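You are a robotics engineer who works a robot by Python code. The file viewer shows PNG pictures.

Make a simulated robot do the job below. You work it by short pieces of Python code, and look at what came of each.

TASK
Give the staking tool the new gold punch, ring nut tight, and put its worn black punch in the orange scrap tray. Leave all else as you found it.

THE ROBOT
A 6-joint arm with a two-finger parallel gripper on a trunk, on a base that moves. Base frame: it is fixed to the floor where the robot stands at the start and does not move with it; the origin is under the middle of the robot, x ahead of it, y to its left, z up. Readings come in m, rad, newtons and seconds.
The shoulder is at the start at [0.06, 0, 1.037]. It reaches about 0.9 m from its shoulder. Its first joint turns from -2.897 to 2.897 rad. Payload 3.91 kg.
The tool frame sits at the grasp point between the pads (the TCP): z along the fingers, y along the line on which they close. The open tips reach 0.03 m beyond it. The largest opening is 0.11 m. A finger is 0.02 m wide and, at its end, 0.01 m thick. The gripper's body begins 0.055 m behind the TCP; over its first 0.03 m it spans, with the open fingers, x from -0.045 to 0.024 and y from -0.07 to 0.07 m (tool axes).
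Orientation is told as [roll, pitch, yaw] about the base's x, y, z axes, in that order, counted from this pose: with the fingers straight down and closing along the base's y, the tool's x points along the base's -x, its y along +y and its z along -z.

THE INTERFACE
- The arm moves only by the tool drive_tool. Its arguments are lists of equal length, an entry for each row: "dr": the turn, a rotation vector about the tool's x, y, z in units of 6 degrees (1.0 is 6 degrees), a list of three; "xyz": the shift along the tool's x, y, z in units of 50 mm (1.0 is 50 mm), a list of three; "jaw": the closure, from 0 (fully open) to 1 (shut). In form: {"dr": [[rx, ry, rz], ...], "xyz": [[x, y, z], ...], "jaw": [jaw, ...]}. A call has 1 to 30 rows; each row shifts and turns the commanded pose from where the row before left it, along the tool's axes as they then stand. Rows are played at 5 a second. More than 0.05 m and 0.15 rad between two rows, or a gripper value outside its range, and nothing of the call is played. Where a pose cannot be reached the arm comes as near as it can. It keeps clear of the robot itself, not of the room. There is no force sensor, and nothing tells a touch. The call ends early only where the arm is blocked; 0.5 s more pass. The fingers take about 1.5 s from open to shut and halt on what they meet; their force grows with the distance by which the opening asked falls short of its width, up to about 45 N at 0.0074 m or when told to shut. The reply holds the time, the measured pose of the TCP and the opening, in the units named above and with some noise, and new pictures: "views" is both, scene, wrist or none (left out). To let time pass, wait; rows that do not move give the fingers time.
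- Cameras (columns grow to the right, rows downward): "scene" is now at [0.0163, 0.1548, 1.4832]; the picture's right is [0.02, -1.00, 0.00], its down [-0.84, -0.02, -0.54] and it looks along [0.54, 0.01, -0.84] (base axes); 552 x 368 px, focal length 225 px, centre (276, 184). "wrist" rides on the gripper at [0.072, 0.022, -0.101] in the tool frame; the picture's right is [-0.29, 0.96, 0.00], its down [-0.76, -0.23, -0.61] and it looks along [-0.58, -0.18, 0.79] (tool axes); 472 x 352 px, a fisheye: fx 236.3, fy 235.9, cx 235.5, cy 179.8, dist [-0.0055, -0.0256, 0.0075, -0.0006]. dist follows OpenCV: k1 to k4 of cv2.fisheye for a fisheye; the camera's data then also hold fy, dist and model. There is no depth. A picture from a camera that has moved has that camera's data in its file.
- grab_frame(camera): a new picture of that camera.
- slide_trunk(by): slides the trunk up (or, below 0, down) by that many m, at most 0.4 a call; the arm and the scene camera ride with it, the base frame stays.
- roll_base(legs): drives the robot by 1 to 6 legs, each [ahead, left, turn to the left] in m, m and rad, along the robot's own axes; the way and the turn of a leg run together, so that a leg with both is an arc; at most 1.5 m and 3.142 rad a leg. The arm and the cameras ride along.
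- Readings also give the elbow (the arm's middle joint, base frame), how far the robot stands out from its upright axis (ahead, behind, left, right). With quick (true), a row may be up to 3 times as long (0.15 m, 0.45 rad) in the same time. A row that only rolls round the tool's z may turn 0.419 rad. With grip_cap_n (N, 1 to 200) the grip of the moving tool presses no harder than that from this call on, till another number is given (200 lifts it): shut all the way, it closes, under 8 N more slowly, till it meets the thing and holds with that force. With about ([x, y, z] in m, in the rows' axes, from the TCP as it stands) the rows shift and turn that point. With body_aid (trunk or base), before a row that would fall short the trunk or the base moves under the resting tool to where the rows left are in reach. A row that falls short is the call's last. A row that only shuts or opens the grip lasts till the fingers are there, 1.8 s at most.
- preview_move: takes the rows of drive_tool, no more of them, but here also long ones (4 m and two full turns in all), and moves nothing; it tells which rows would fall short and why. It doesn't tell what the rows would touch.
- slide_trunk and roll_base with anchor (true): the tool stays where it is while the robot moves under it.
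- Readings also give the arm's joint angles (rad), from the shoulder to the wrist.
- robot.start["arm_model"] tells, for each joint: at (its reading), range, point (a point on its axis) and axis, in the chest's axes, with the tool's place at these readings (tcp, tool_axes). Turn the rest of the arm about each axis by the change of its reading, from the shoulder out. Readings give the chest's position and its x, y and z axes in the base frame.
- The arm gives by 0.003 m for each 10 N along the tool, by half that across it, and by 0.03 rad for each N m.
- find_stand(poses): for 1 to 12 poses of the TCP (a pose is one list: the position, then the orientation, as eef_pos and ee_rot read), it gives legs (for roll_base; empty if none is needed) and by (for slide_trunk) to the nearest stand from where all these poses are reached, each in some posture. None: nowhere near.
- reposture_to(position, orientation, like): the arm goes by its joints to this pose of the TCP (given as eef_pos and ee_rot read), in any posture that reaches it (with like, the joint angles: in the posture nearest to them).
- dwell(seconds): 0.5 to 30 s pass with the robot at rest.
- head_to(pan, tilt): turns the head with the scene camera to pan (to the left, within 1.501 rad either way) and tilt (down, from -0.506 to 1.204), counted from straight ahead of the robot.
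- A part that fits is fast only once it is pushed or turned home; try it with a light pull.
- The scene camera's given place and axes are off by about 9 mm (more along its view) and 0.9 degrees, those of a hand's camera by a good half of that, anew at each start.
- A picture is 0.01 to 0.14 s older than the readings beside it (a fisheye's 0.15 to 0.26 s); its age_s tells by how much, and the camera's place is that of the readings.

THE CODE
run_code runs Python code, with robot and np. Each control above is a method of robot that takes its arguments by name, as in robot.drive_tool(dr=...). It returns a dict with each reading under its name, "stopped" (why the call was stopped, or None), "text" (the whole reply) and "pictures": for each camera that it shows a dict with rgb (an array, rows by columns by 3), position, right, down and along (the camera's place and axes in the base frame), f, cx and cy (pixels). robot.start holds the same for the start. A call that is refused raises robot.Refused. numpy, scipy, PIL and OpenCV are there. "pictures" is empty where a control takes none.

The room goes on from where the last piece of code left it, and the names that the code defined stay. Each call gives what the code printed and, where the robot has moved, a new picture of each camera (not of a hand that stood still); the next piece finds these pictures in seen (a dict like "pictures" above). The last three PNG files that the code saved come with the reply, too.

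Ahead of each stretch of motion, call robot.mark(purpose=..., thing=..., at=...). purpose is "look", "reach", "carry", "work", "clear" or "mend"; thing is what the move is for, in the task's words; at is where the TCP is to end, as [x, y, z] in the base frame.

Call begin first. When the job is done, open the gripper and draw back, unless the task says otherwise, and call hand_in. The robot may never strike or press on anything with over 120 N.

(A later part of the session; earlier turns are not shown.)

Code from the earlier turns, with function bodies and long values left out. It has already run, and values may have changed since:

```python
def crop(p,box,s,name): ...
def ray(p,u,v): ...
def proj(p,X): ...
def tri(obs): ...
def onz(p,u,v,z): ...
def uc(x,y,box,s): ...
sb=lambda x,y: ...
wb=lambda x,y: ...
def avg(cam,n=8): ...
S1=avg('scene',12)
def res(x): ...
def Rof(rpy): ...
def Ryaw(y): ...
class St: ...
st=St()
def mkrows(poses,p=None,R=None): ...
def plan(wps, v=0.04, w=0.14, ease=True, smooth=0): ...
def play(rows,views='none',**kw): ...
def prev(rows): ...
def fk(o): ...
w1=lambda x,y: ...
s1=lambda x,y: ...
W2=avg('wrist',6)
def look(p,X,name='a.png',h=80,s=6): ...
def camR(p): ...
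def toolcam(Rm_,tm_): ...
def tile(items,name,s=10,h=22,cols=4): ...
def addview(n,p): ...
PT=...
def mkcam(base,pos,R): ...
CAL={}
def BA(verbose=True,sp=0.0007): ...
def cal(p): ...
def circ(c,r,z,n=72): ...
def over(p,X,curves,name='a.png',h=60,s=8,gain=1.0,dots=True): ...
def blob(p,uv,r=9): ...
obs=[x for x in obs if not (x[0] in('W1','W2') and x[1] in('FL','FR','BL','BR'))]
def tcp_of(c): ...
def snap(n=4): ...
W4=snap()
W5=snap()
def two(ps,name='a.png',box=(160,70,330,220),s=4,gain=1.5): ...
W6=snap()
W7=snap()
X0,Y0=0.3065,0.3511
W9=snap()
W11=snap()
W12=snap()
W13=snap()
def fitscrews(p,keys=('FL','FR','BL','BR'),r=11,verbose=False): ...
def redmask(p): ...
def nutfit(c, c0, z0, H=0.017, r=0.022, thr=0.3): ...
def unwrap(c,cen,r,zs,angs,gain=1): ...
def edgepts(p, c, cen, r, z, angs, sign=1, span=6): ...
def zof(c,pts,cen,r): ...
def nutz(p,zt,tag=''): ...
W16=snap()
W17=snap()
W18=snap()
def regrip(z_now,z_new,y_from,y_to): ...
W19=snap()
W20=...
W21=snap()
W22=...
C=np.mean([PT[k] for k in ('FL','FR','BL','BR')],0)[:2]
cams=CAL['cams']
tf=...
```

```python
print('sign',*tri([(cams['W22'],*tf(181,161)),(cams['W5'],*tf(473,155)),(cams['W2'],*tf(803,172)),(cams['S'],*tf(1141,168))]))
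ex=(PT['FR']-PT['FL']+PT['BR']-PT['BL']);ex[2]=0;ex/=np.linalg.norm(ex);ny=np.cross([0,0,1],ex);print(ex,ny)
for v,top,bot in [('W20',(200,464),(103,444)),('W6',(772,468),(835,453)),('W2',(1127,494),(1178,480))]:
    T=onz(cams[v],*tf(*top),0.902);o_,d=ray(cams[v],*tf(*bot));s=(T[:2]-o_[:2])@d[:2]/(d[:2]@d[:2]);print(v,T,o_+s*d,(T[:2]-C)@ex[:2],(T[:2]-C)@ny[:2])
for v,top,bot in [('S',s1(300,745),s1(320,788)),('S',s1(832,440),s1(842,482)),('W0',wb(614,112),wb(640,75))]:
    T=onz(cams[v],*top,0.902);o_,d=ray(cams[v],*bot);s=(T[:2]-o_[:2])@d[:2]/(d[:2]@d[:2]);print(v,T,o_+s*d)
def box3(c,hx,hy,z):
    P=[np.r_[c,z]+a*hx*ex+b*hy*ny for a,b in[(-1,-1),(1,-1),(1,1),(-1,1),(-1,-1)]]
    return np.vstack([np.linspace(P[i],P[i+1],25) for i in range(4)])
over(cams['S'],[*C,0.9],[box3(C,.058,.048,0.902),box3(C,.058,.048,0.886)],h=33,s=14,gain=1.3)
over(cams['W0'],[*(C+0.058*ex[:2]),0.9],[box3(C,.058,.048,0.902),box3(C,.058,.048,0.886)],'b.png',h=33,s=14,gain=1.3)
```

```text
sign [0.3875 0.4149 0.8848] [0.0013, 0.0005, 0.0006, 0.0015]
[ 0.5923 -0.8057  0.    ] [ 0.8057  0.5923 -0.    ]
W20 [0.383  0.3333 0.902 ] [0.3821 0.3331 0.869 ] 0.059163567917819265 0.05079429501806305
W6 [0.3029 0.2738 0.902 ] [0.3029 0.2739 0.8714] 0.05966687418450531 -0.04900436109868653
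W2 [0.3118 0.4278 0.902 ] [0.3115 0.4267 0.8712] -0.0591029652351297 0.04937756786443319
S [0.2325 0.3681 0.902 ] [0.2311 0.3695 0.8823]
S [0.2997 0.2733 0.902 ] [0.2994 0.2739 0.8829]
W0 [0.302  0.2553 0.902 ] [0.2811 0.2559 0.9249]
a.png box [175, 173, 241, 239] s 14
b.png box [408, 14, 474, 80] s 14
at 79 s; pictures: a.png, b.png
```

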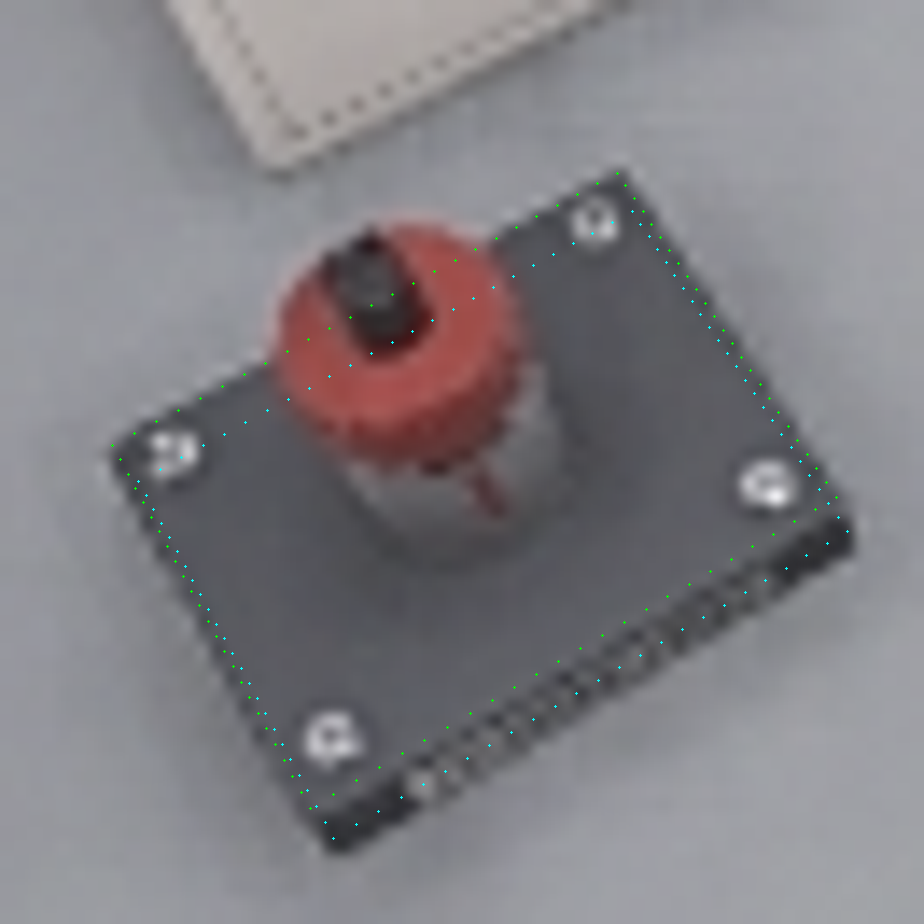

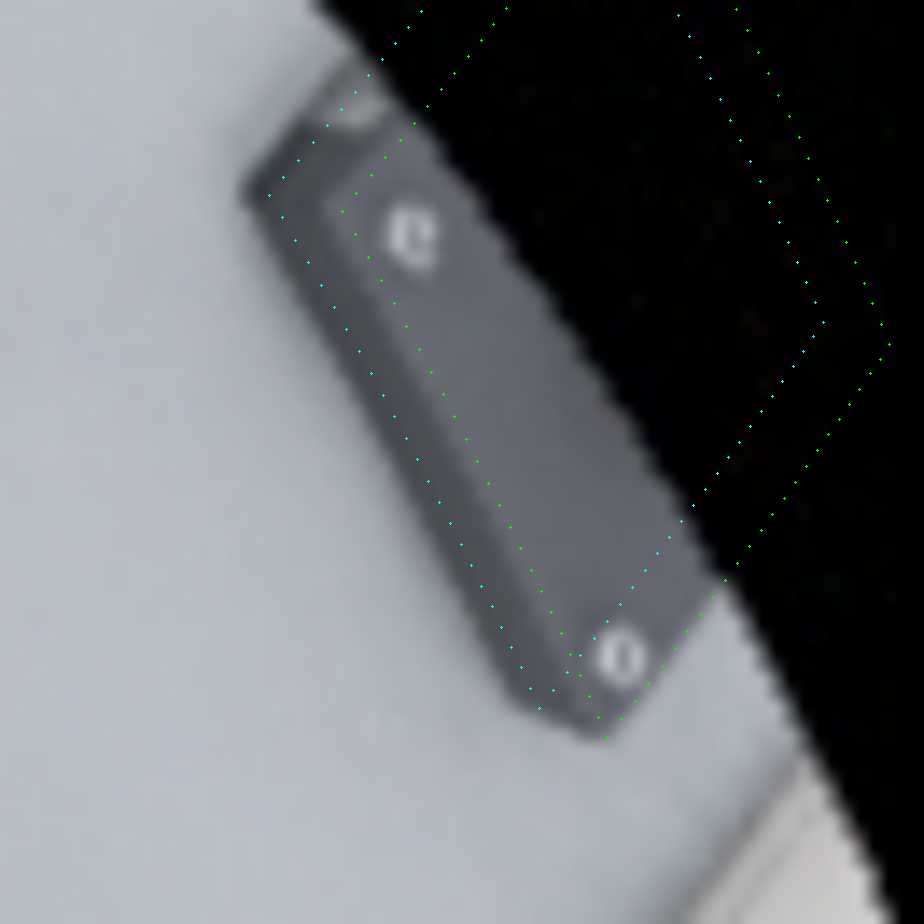

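```python
NP=np.array([0.362,0.242])
robot.mark(purpose='carry',thing='ring nut',at=[*NP,0.914])
rows=np.vstack([[[X0,Y0,0.995,1.95,1],[X0,Y0,1.008,1.95,1],[X0,Y0,1.025,1.95,1]]])
p0=st.p.copy();st.p=rows[-1,:3].copy()
r2=plan([(X0,Y0,1.05,1.95,1),(*NP,1.04,1.95,1),(*NP,0.935,1.95,1)],v=0.03,smooth=2,ease=False)
st.p=p0
rows=np.vstack([rows,r2,[[*NP,0.923,1.95,1],[*NP,0.917,1.95,1]]]);print(rows)
o=play(rows)
W23=snap()
two([W22,W23],'b.png',box=(195,85,295,205),s=7)
```

```text
[[0.3065 0.3511 0.995  1.95   1.    ]
 [0.3065 0.3511 1.008  1.95   1.    ]
 [0.3065 0.3511 1.025  1.95   1.    ]
 [0.312  0.3402 1.0452 1.95   1.    ]
 [0.3247 0.3152 1.0463 1.95   1.    ]
 [0.3375 0.2902 1.0444 1.95   1.    ]
 [0.3497 0.2663 1.0369 1.95   1.    ]
 [0.3589 0.2482 1.0184 1.95   1.    ]
 [0.362  0.242  0.9913 1.95   1.    ]
 [0.362  0.242  0.9631 1.95   1.    ]
 [0.362  0.242  0.935  1.95   1.    ]
 [0.362  0.242  0.923  1.95   1.    ]
 [0.362  0.242  0.917  1.95   1.    ]]
t 82.1 cmd [0.362 0.242 0.917] 1.95 meas [0.3634, 0.2409, 0.9205] [-0.001, 0.002, 1.957] open 0.0416 j7 -1.285 stopped None
tcp(cam) [0.3646 0.2419 0.9207] [0.0008 0.0035 1.9555]
at 82 s; pictures: scene, wrist, b.png
```

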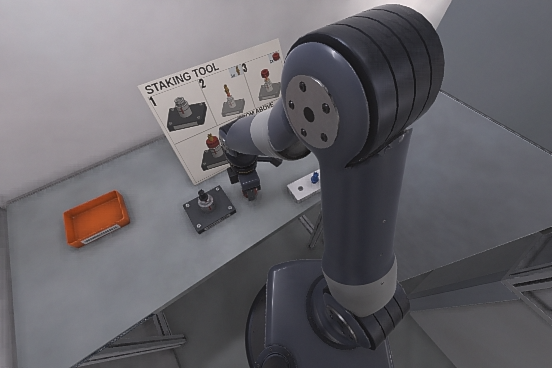

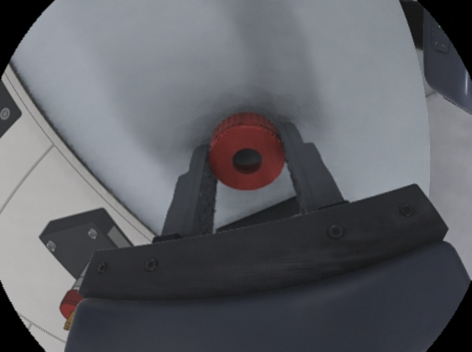

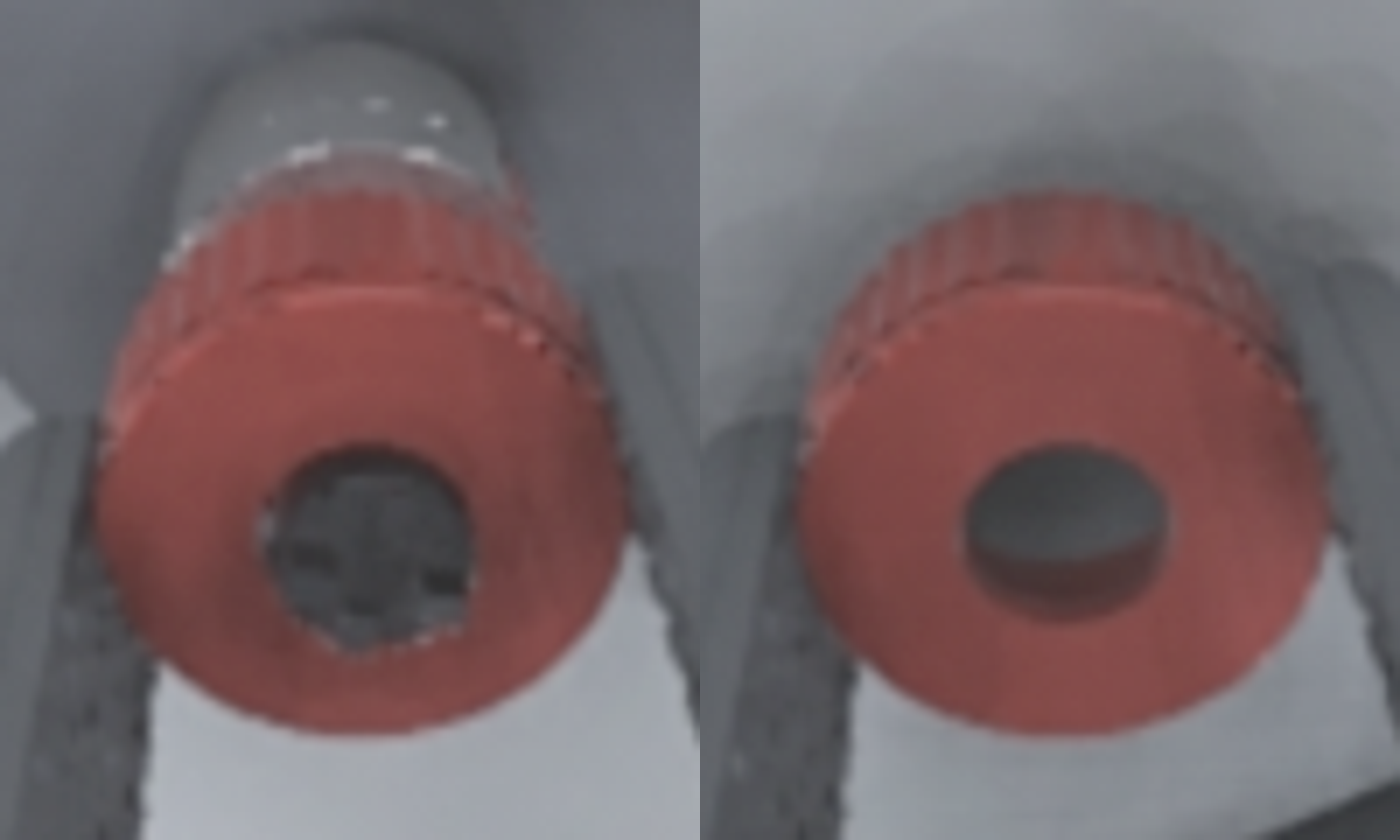

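```python
o=play(np.array([[*NP,0.912,1.95,1],[*NP,0.9085,1.95,1]]))
W24=snap()
two([W23,W24],'b.png',box=(195,85,295,205),s=7)
S3=avg('scene',12)
two([S3],'a.png',box=(180,175,280,235),s=12)
```

```text
t 82.8 cmd [0.362  0.242  0.9085] 1.95 meas [0.3624, 0.2403, 0.9114] [-0.001, 0.002, 1.955] open 0.0416 j7 -1.285 stopped None
tcp(cam) [0.3655 0.2409 0.9121] [0.0013 0.0019 1.9547]
at 83 s; pictures: scene, wrist, b.png, a.png
```

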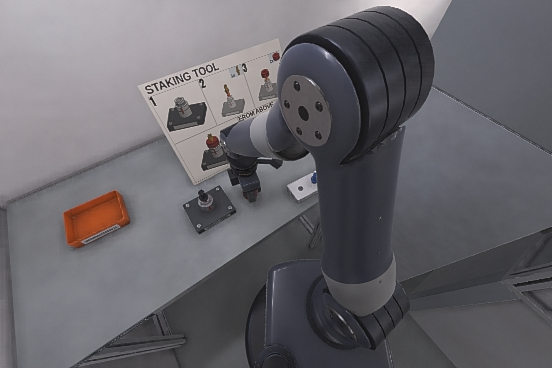

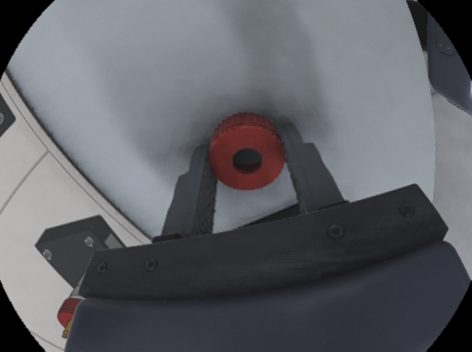

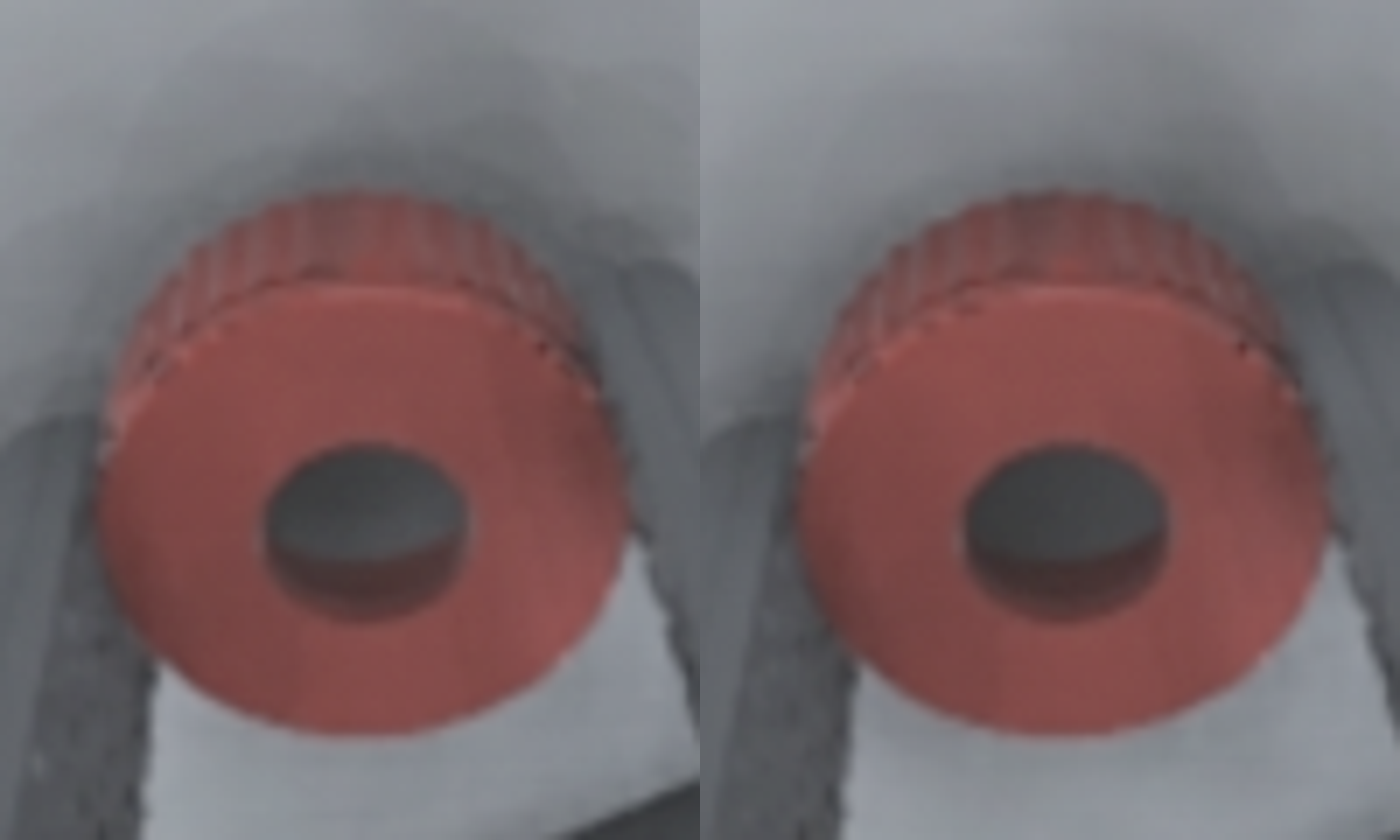

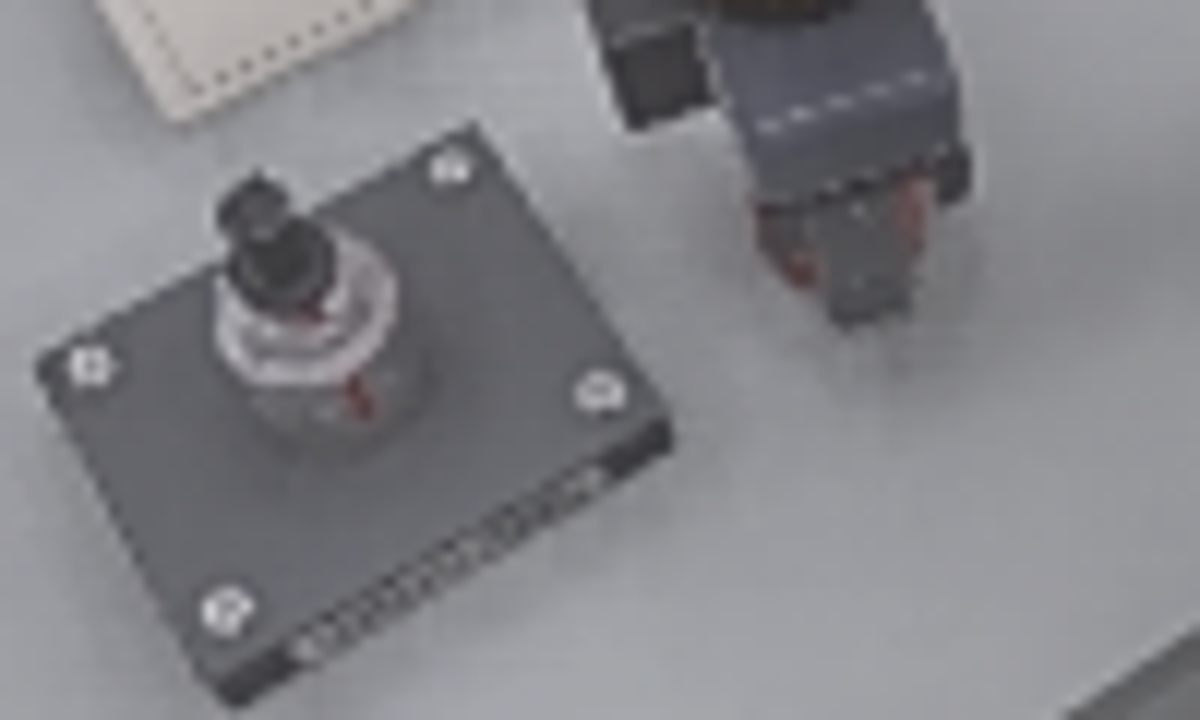

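```python
o=play(np.array([[*NP,0.9050,1.95,1]]))
W25=snap()
two([W24,W25],'b.png',box=(195,85,295,205),s=7)
```

```text
t 83.2 cmd [0.362 0.242 0.905] 1.95 meas [0.3619, 0.2402, 0.9113] [-0.005, 0.0, 1.957] open 0.0416 j7 -1.285 stopped None
tcp(cam) [0.3645 0.2403 0.9122] [-0.0038  0.0009  1.9551]
at 83 s; pictures: scene, wrist, b.png
```

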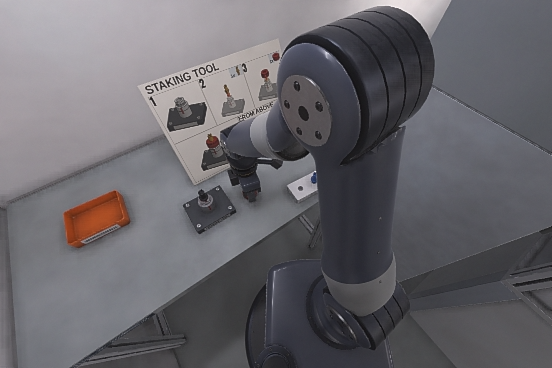

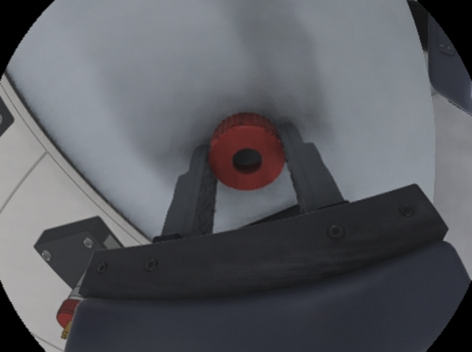

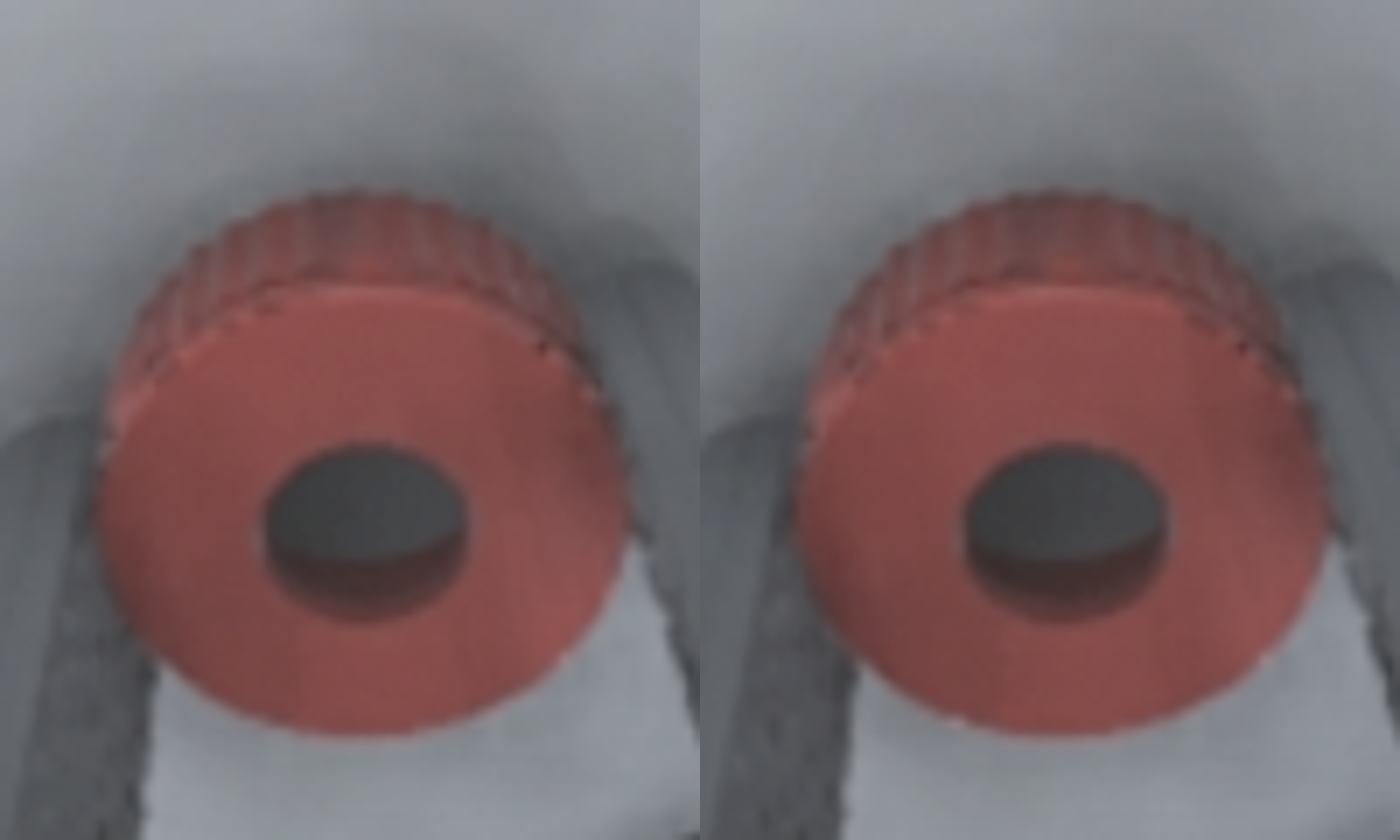

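```python
robot.mark(purpose='clear',thing='ring nut',at=[*NP,0.97])
o=play(np.array([[*NP,0.9085,1.95,1],[*NP,0.9085,1.95,0.45],[*NP,0.925,1.95,0.45],[*NP,0.955,1.95,0.45]]))
W26=snap()
robot.mark(purpose='reach',thing='worn black punch',at=[X0,Y0,0.995])
o=play(plan([(*NP,1.04,1.6,0.45),(X0,Y0,1.05,0.8,0.6),(X0,Y0,1.025,0.63,0.65)],smooth=2,v=0.035))
W27=snap(8)
c27,_=fitscrews(W27,verbose=True)
w27=over(c27,[*C,0.95],[],h=45,s=12,gain=1.6)
two([W26],'b.png',box=(195,65,295,185),s=7)
```

```text
t 84.8 cmd [0.362 0.242 0.955] 1.95 meas [0.3596, 0.2435, 0.9558] [-0.003, 0.002, 1.957] open 0.0604 j7 -1.276 stopped None
tcp(cam) [0.3616 0.2442 0.956 ] [-0.0018  0.0024  1.9561]
t 87.7 cmd [0.3065 0.3511 1.025 ] 0.63 meas [0.3061, 0.3476, 1.0268] [-0.001, 0.002, 0.641] open 0.0381 j7 0.318 stopped None
tcp(cam) [0.3054 0.3492 1.0277] [-0.0012  0.0036  0.6387]
['FL', 'FR'] [ 0.0015  0.0003  0.0002  0.0001 -0.0009  0.0003] 2.9347354292404937
a.png box [200, 74, 290, 164] s 12
at 88 s; pictures: scene, wrist, a.png, b.png
```

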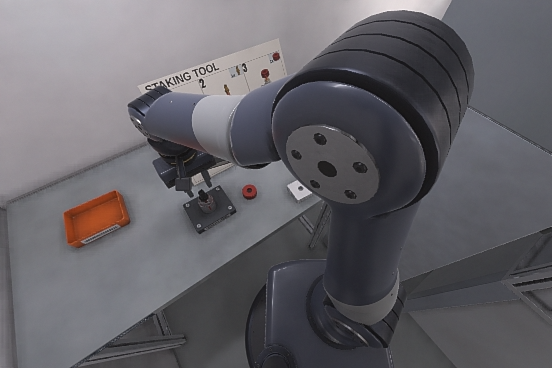

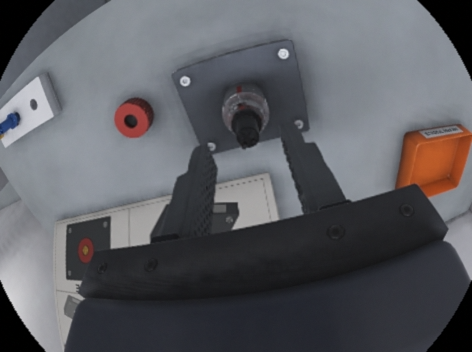

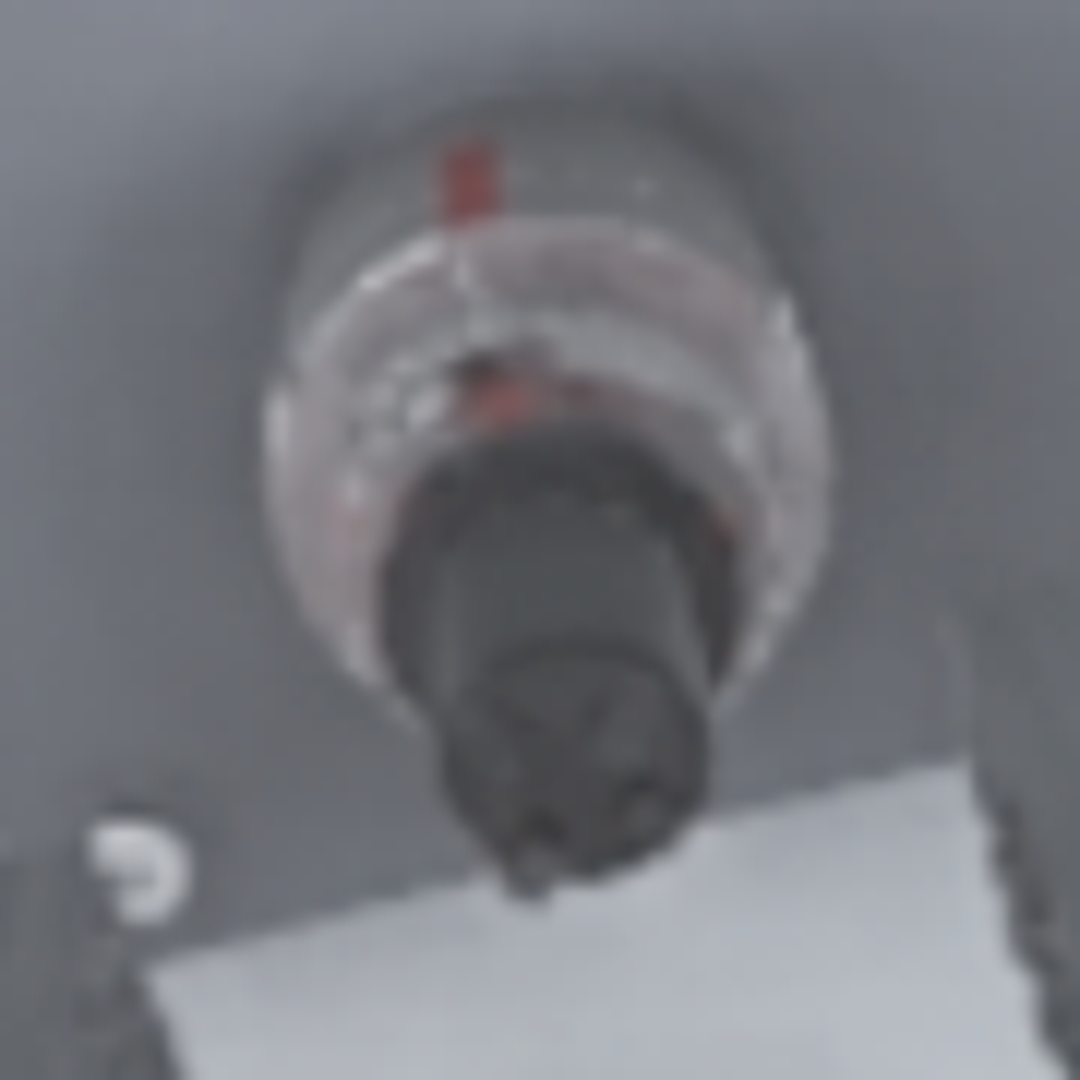

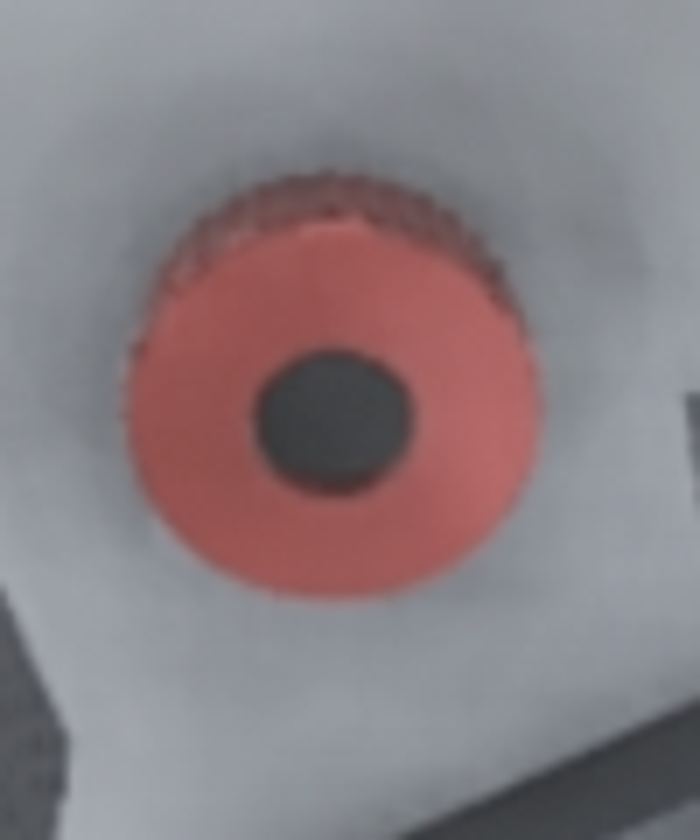

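```python
key=-ny[:2]
w27=over(c27,[*C,0.95],[circ(C,0.020,0.942),circ(C,0.015,0.954),circ(C,0.0115,0.958),circ(C,0.008,0.979),[[*(C+key*r),0.953] for r in np.linspace(0.008,0.02,13)],[[*(C+key*0.02),z] for z in np.linspace(0.902,0.942,21)]],h=45,s=12,gain=1.6)
c3s=cal(S3)
over(c3s,[*C,0.945],[circ(C,0.020,0.942,36),circ(C,0.015,0.954,36),circ(C,0.0115,0.958,24),circ(C,0.008,0.979,18),[[*(C+key*r),0.953] for r in np.linspace(0.008,0.02,5)],[[*(C+key*0.02),z] for z in np.linspace(0.902,0.942,11)]],'b.png',h=20,s=24,gain=1.5)
two([W27],'c.png',box=(372,100,472,220),s=8)
```

```text
a.png box [200, 74, 290, 164] s 12
b.png box [184, 178, 224, 218] s 24
at 88 s; pictures: a.png, b.png, c.png
```

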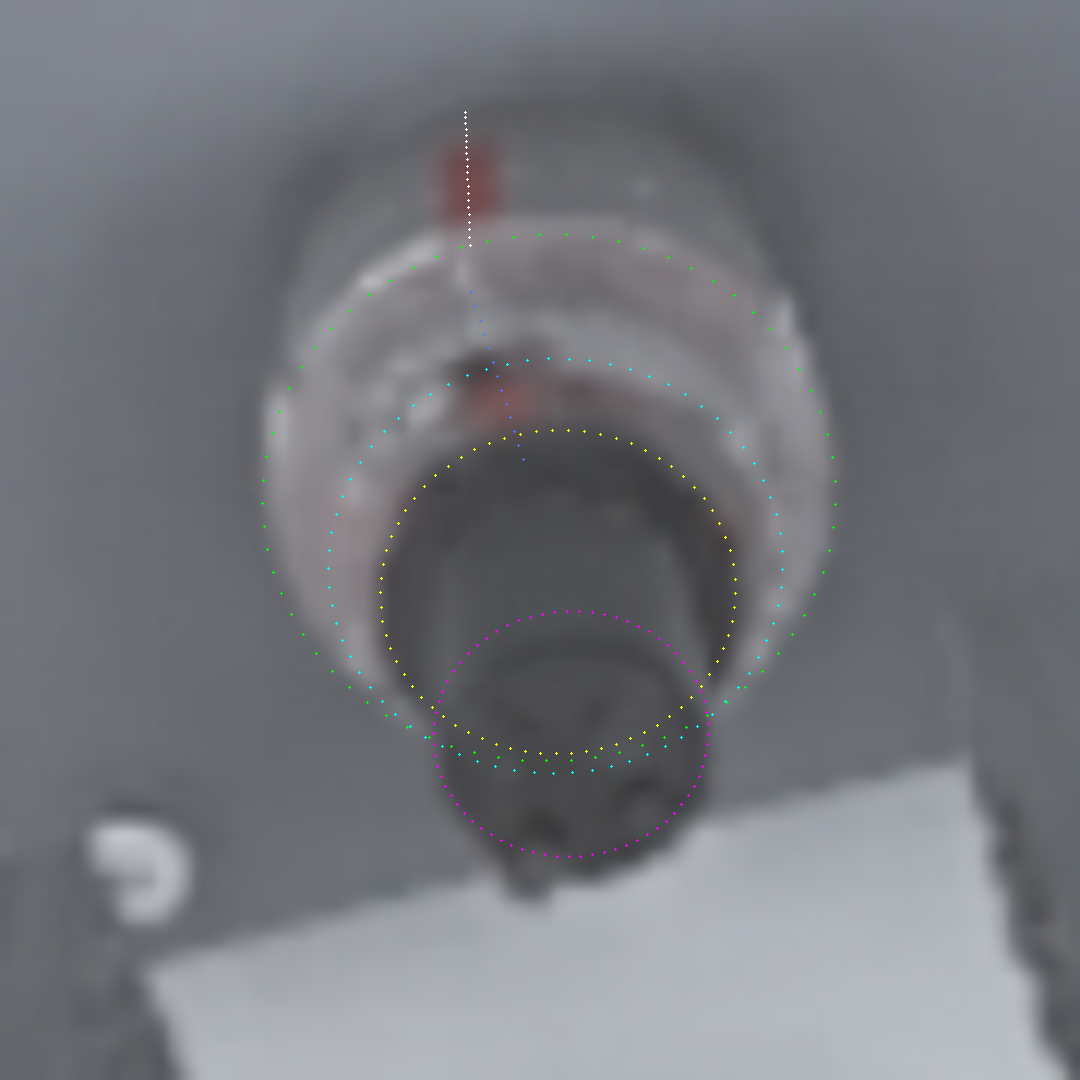

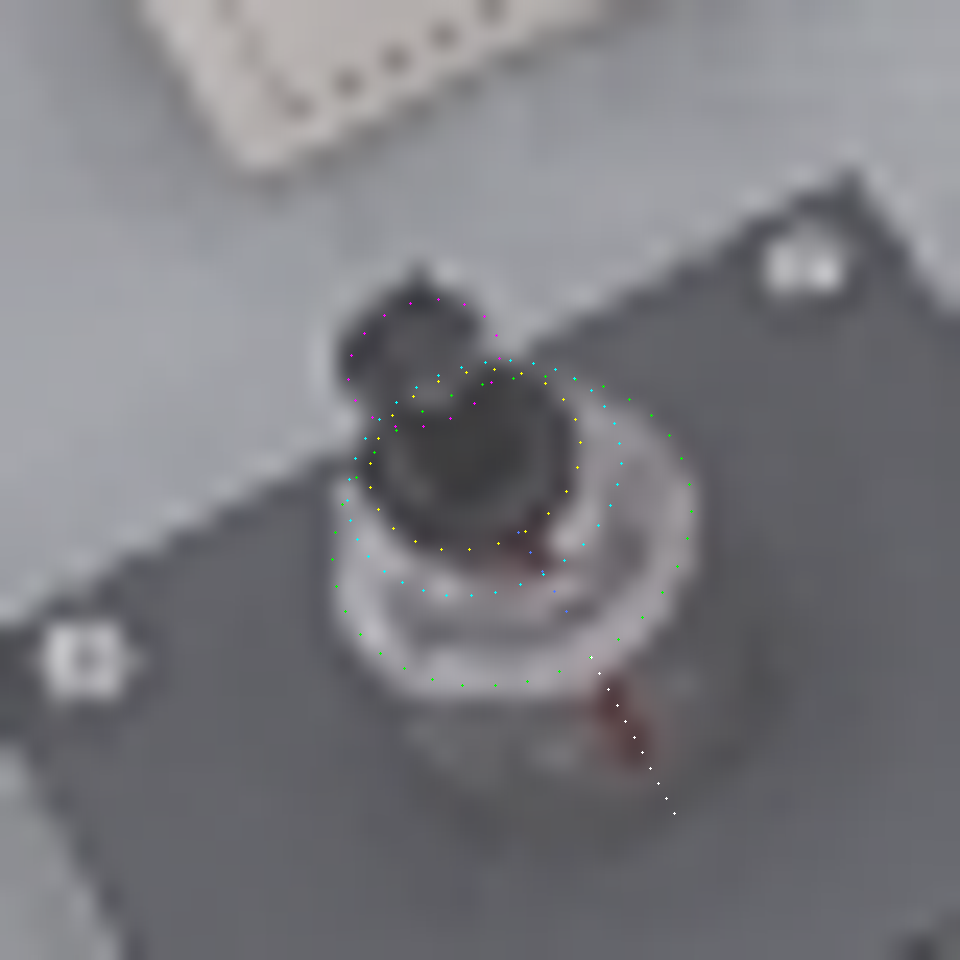

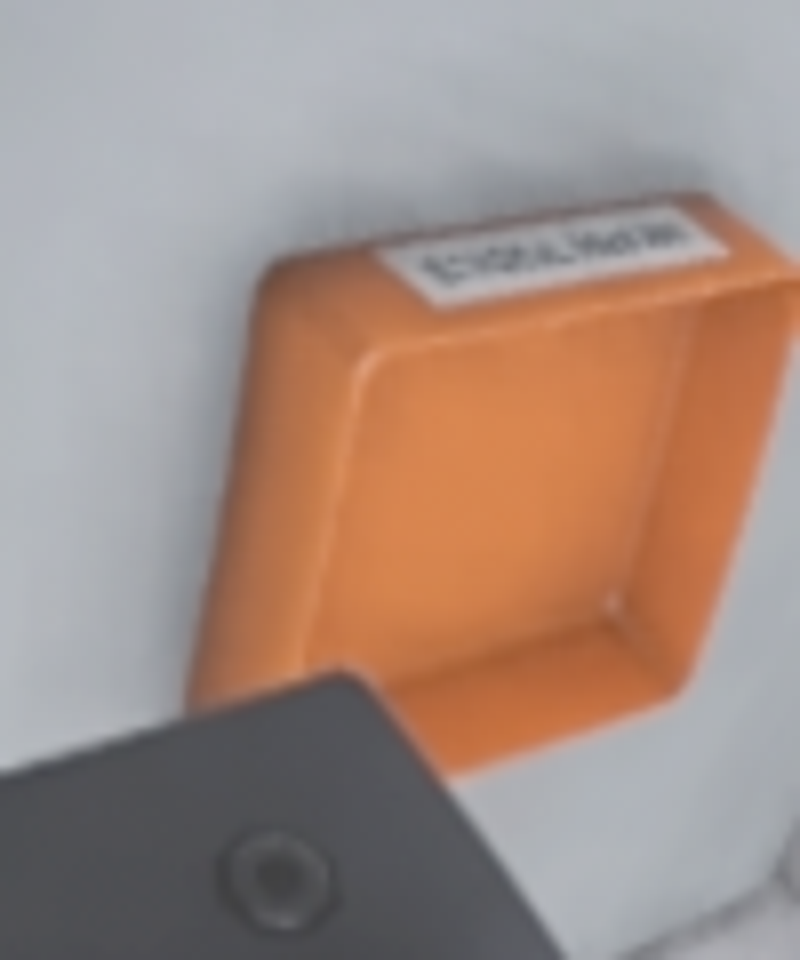

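```python
o=play(plan([(X0,Y0+0.0005,0.9905,0.63,0.72)],v=0.015))
W28=snap(8)
c28,_=fitscrews(W28,verbose=True);t,R=tcp_of(c28);print(t,R.T@(np.r_[C,0.97]-t))
w28=over(c28,[*C,0.96],[circ(C,0.020,0.939),circ(C,0.015,0.954),circ(C,0.0115,0.959),circ(C,0.008,0.982)],h=50,s=11,gain=1.6)
tf=tile([(S1,(65,212)),(S1,(116,191)),(S1,(130,221)),(S1,(68,246))],'b.png',s=14,h=10,cols=4)
```

```text
t 88.9 cmd [0.3065 0.3516 0.9905] 0.63 meas [0.3059, 0.3505, 0.9944] [0.004, 0.001, 0.642] open 0.0305 j7 0.314 stopped None
tcp(cam) [0.3074 0.3503 0.9936] [0.0043 0.0011 0.6391]
['FL', 'FR', 'BL'] [ 0.0005 -0.0004 -0.     -0.0005 -0.0003  0.0013] 2.262562366092846
[0.3079 0.3499 0.9936] [0.0001 0.0013 0.0236]
a.png box [197, 93, 297, 193] s 11
at 89 s; pictures: scene, wrist, a.png, b.png
```

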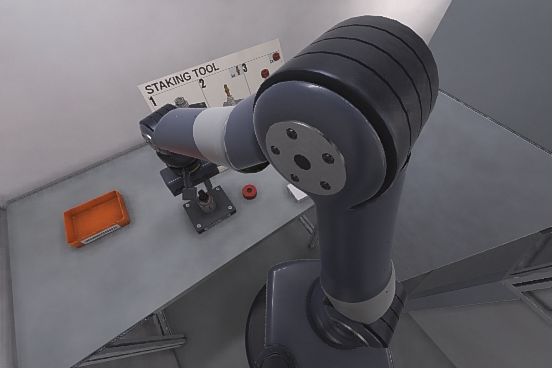

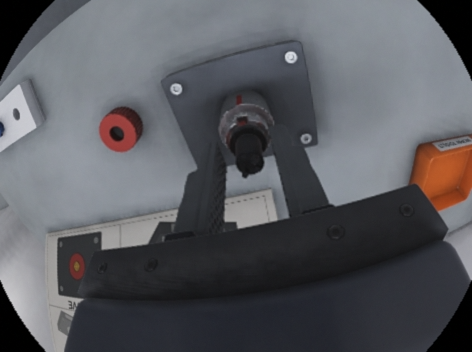

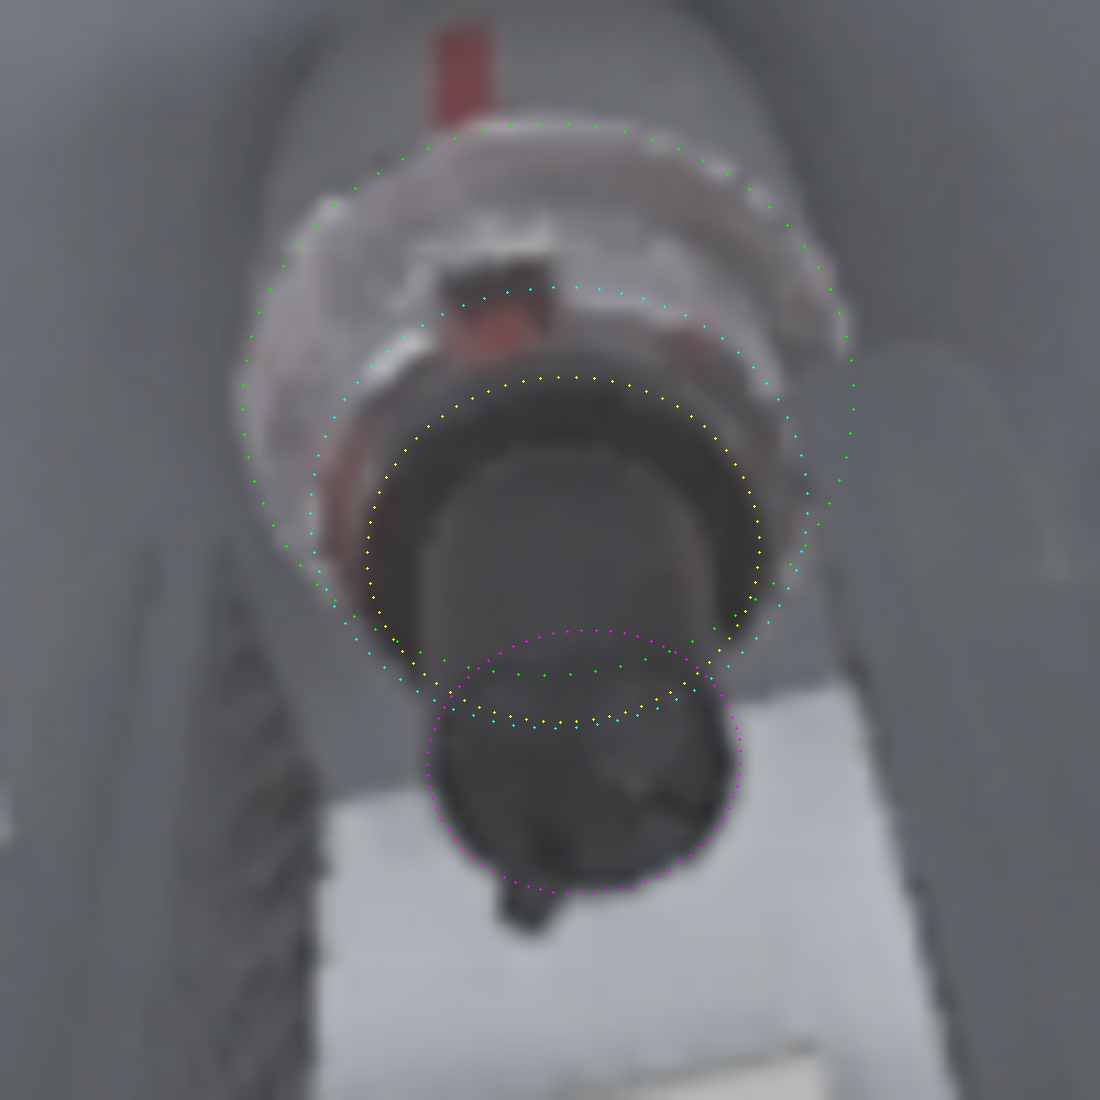

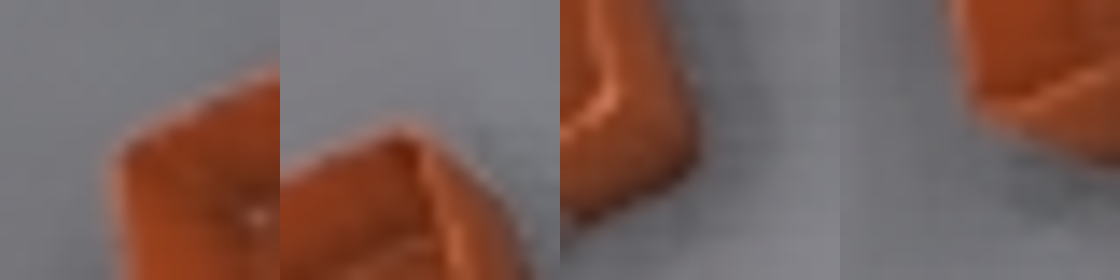

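```python
Y1=Y0+0.0005
robot.mark(purpose='work',thing='worn black punch',at=[X0,Y1,1.05])
o=play(np.array([[X0,Y1,0.9905,0.63,1.0]]))
W29=snap(6)
o=play(np.array([[X0,Y1,z,0.63,1.0] for z in (0.995,1.002,1.012,1.024,1.038,1.052)]))
W30=snap(8)
two([W29,W30],'a.png',box=(200,75,295,195),s=8,gain=1.7)
wc=lambda x,y:uc(x,y,(372,100),8)
for a,b in [((365,358),(610,100)),((688,690),(120,155)),((612,605),(258,216))]:
    print(tri([(c27,*wc(*a)),(cams['S'],*tf(*b))]))
TR=np.array([onz(cams['S'],*tf(*b),0.915) for b in [(118,152),(412,120),(615,108),(975,110)]]);print(TR,TR.mean(0))
```

```text
t 89.7 cmd [0.3065 0.3516 0.9905] 0.63 meas [0.3055, 0.3501, 0.9945] [0.004, 0.001, 0.642] open 0.0146 j7 0.312 stopped None
tcp(cam) [0.3064 0.3492 0.9942] [0.0036 0.0024 0.6394]
t 91.4 cmd [0.3065 0.3516 1.052 ] 0.63 meas [0.3052, 0.35, 1.056] [0.003, 0.001, 0.642] open 0.0146 j7 0.316 stopped None
tcp(cam) [0.3076 0.3501 1.058 ] [0.0029 0.0012 0.6398]
(array([0.2604, 0.571 , 0.9148]), [0.0005, 0.0005])
(array([0.271 , 0.7383, 0.9177]), [0.0002, 0.0002])
(array([0.2711, 0.733 , 0.8887]), [0.0002, 0.0002])
[[0.273  0.7419 0.915 ]
 [0.3505 0.6297 0.915 ]
 [0.2591 0.5697 0.915 ]
 [0.1874 0.6858 0.915 ]] [0.2675 0.6568 0.915 ]
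at 91 s; pictures: scene, wrist, a.png
```

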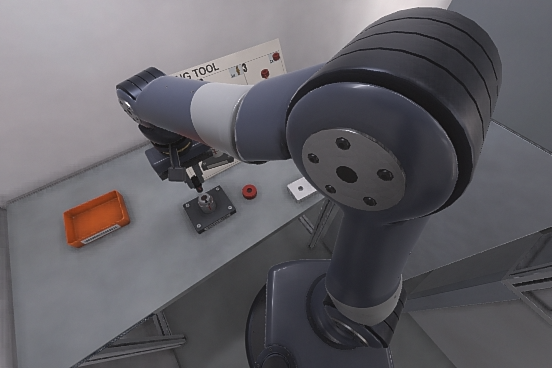

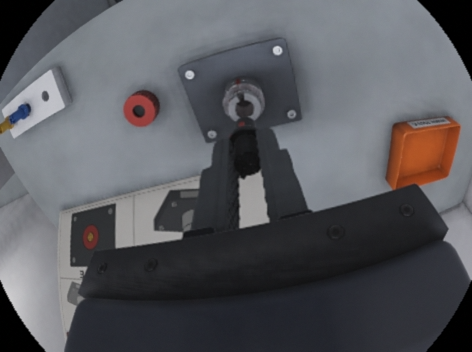

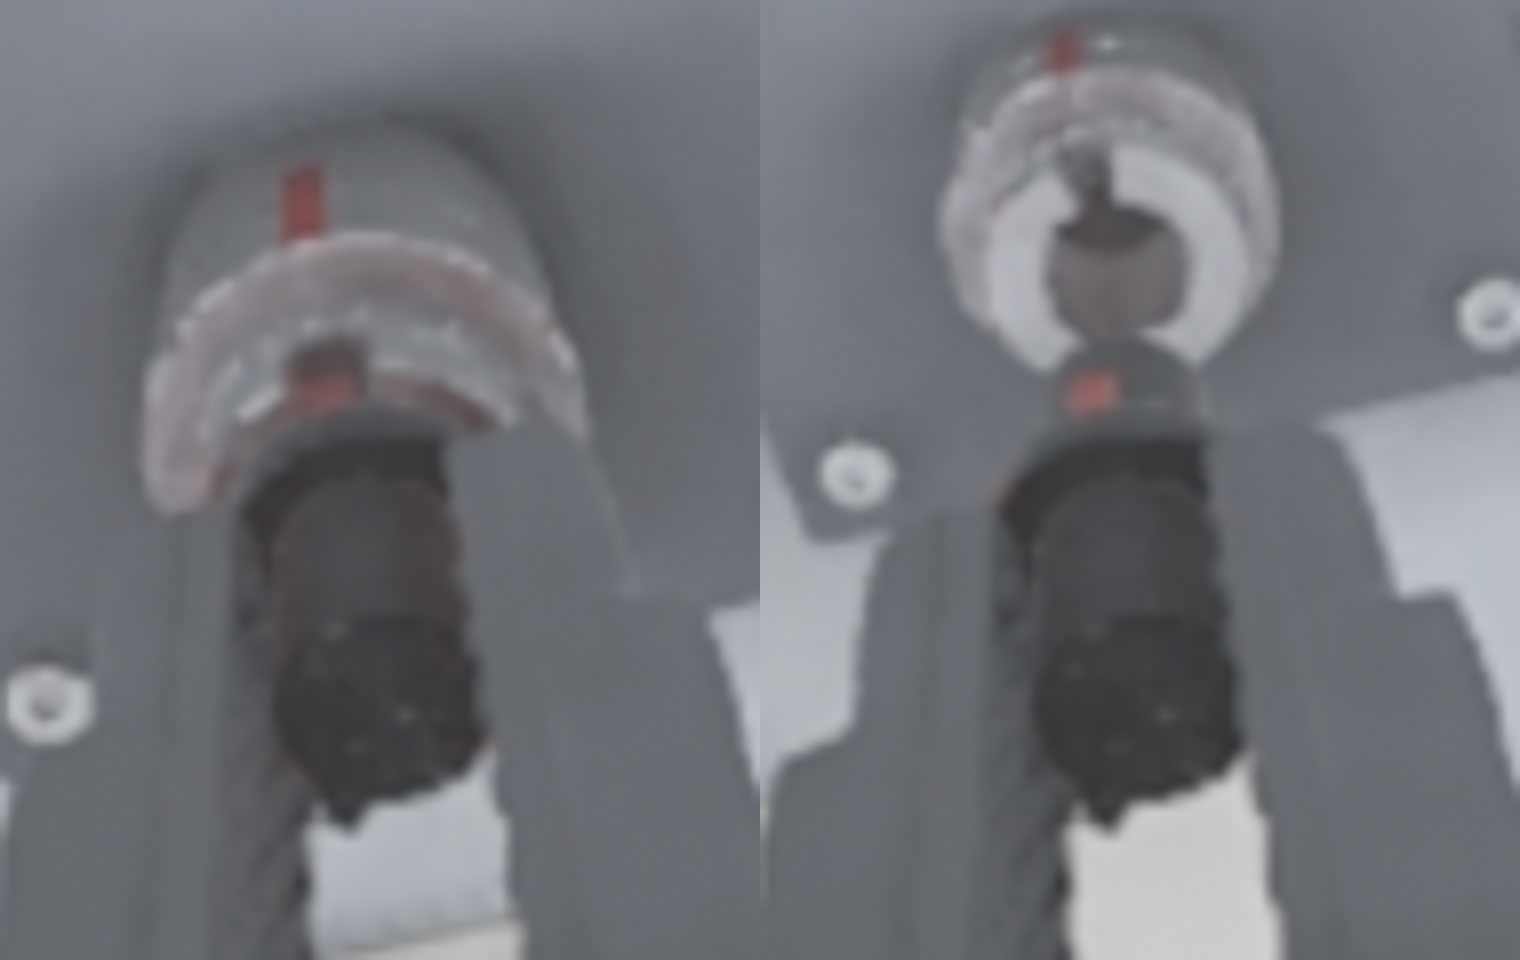

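```python
c30,_=fitscrews(W30,verbose=True);t,R=tcp_of(c30);print(t)
TCc=toolcam(CAL['Rm'],CAL['tm'])
def intool(p): return mkcam(p,CAL['tm'],CAL['Rm'])
q=[0.0003,0.0003]
over(intool(W30),[0,0,0.04],[circ(q,0.008,0.012),circ(q,0.0115,0.0345),circ(q,0.0115,0.0385),circ(q,0.007,0.062),circ(q,0.007,0.068)],h=45,s=12,gain=1.7)
over(c30,[*C,0.95],[circ(C,0.020,0.939),circ(C,0.0145,0.955),circ(C,0.0078,0.955),[[*(C+key*r),0.955] for r in np.linspace(0.008,0.02,13)]],'b.png',h=28,s=18,gain=1.5)
S4=avg('scene',12);cs4=cal(S4)
over(cs4,t-[0,0,0.05],[circ(t,0.0115,t[2]-0.0345,24),circ(t,0.007,t[2]-0.062,18),circ(t,0.007,t[2]-0.068,18)],'c.png',h=25,s=18,gain=1.5)
```

```text
['FL', 'FR', 'BL'] [-0.0003 -0.0002 -0.0002 -0.0002  0.0002  0.0006] 0.8194629344035451
[0.3073 0.3499 1.0578]
a.png box [200, 94, 290, 184] s 12
b.png box [215, 78, 271, 134] s 18
c.png box [173, 161, 223, 211] s 18
at 91 s; pictures: a.png, b.png, c.png
```

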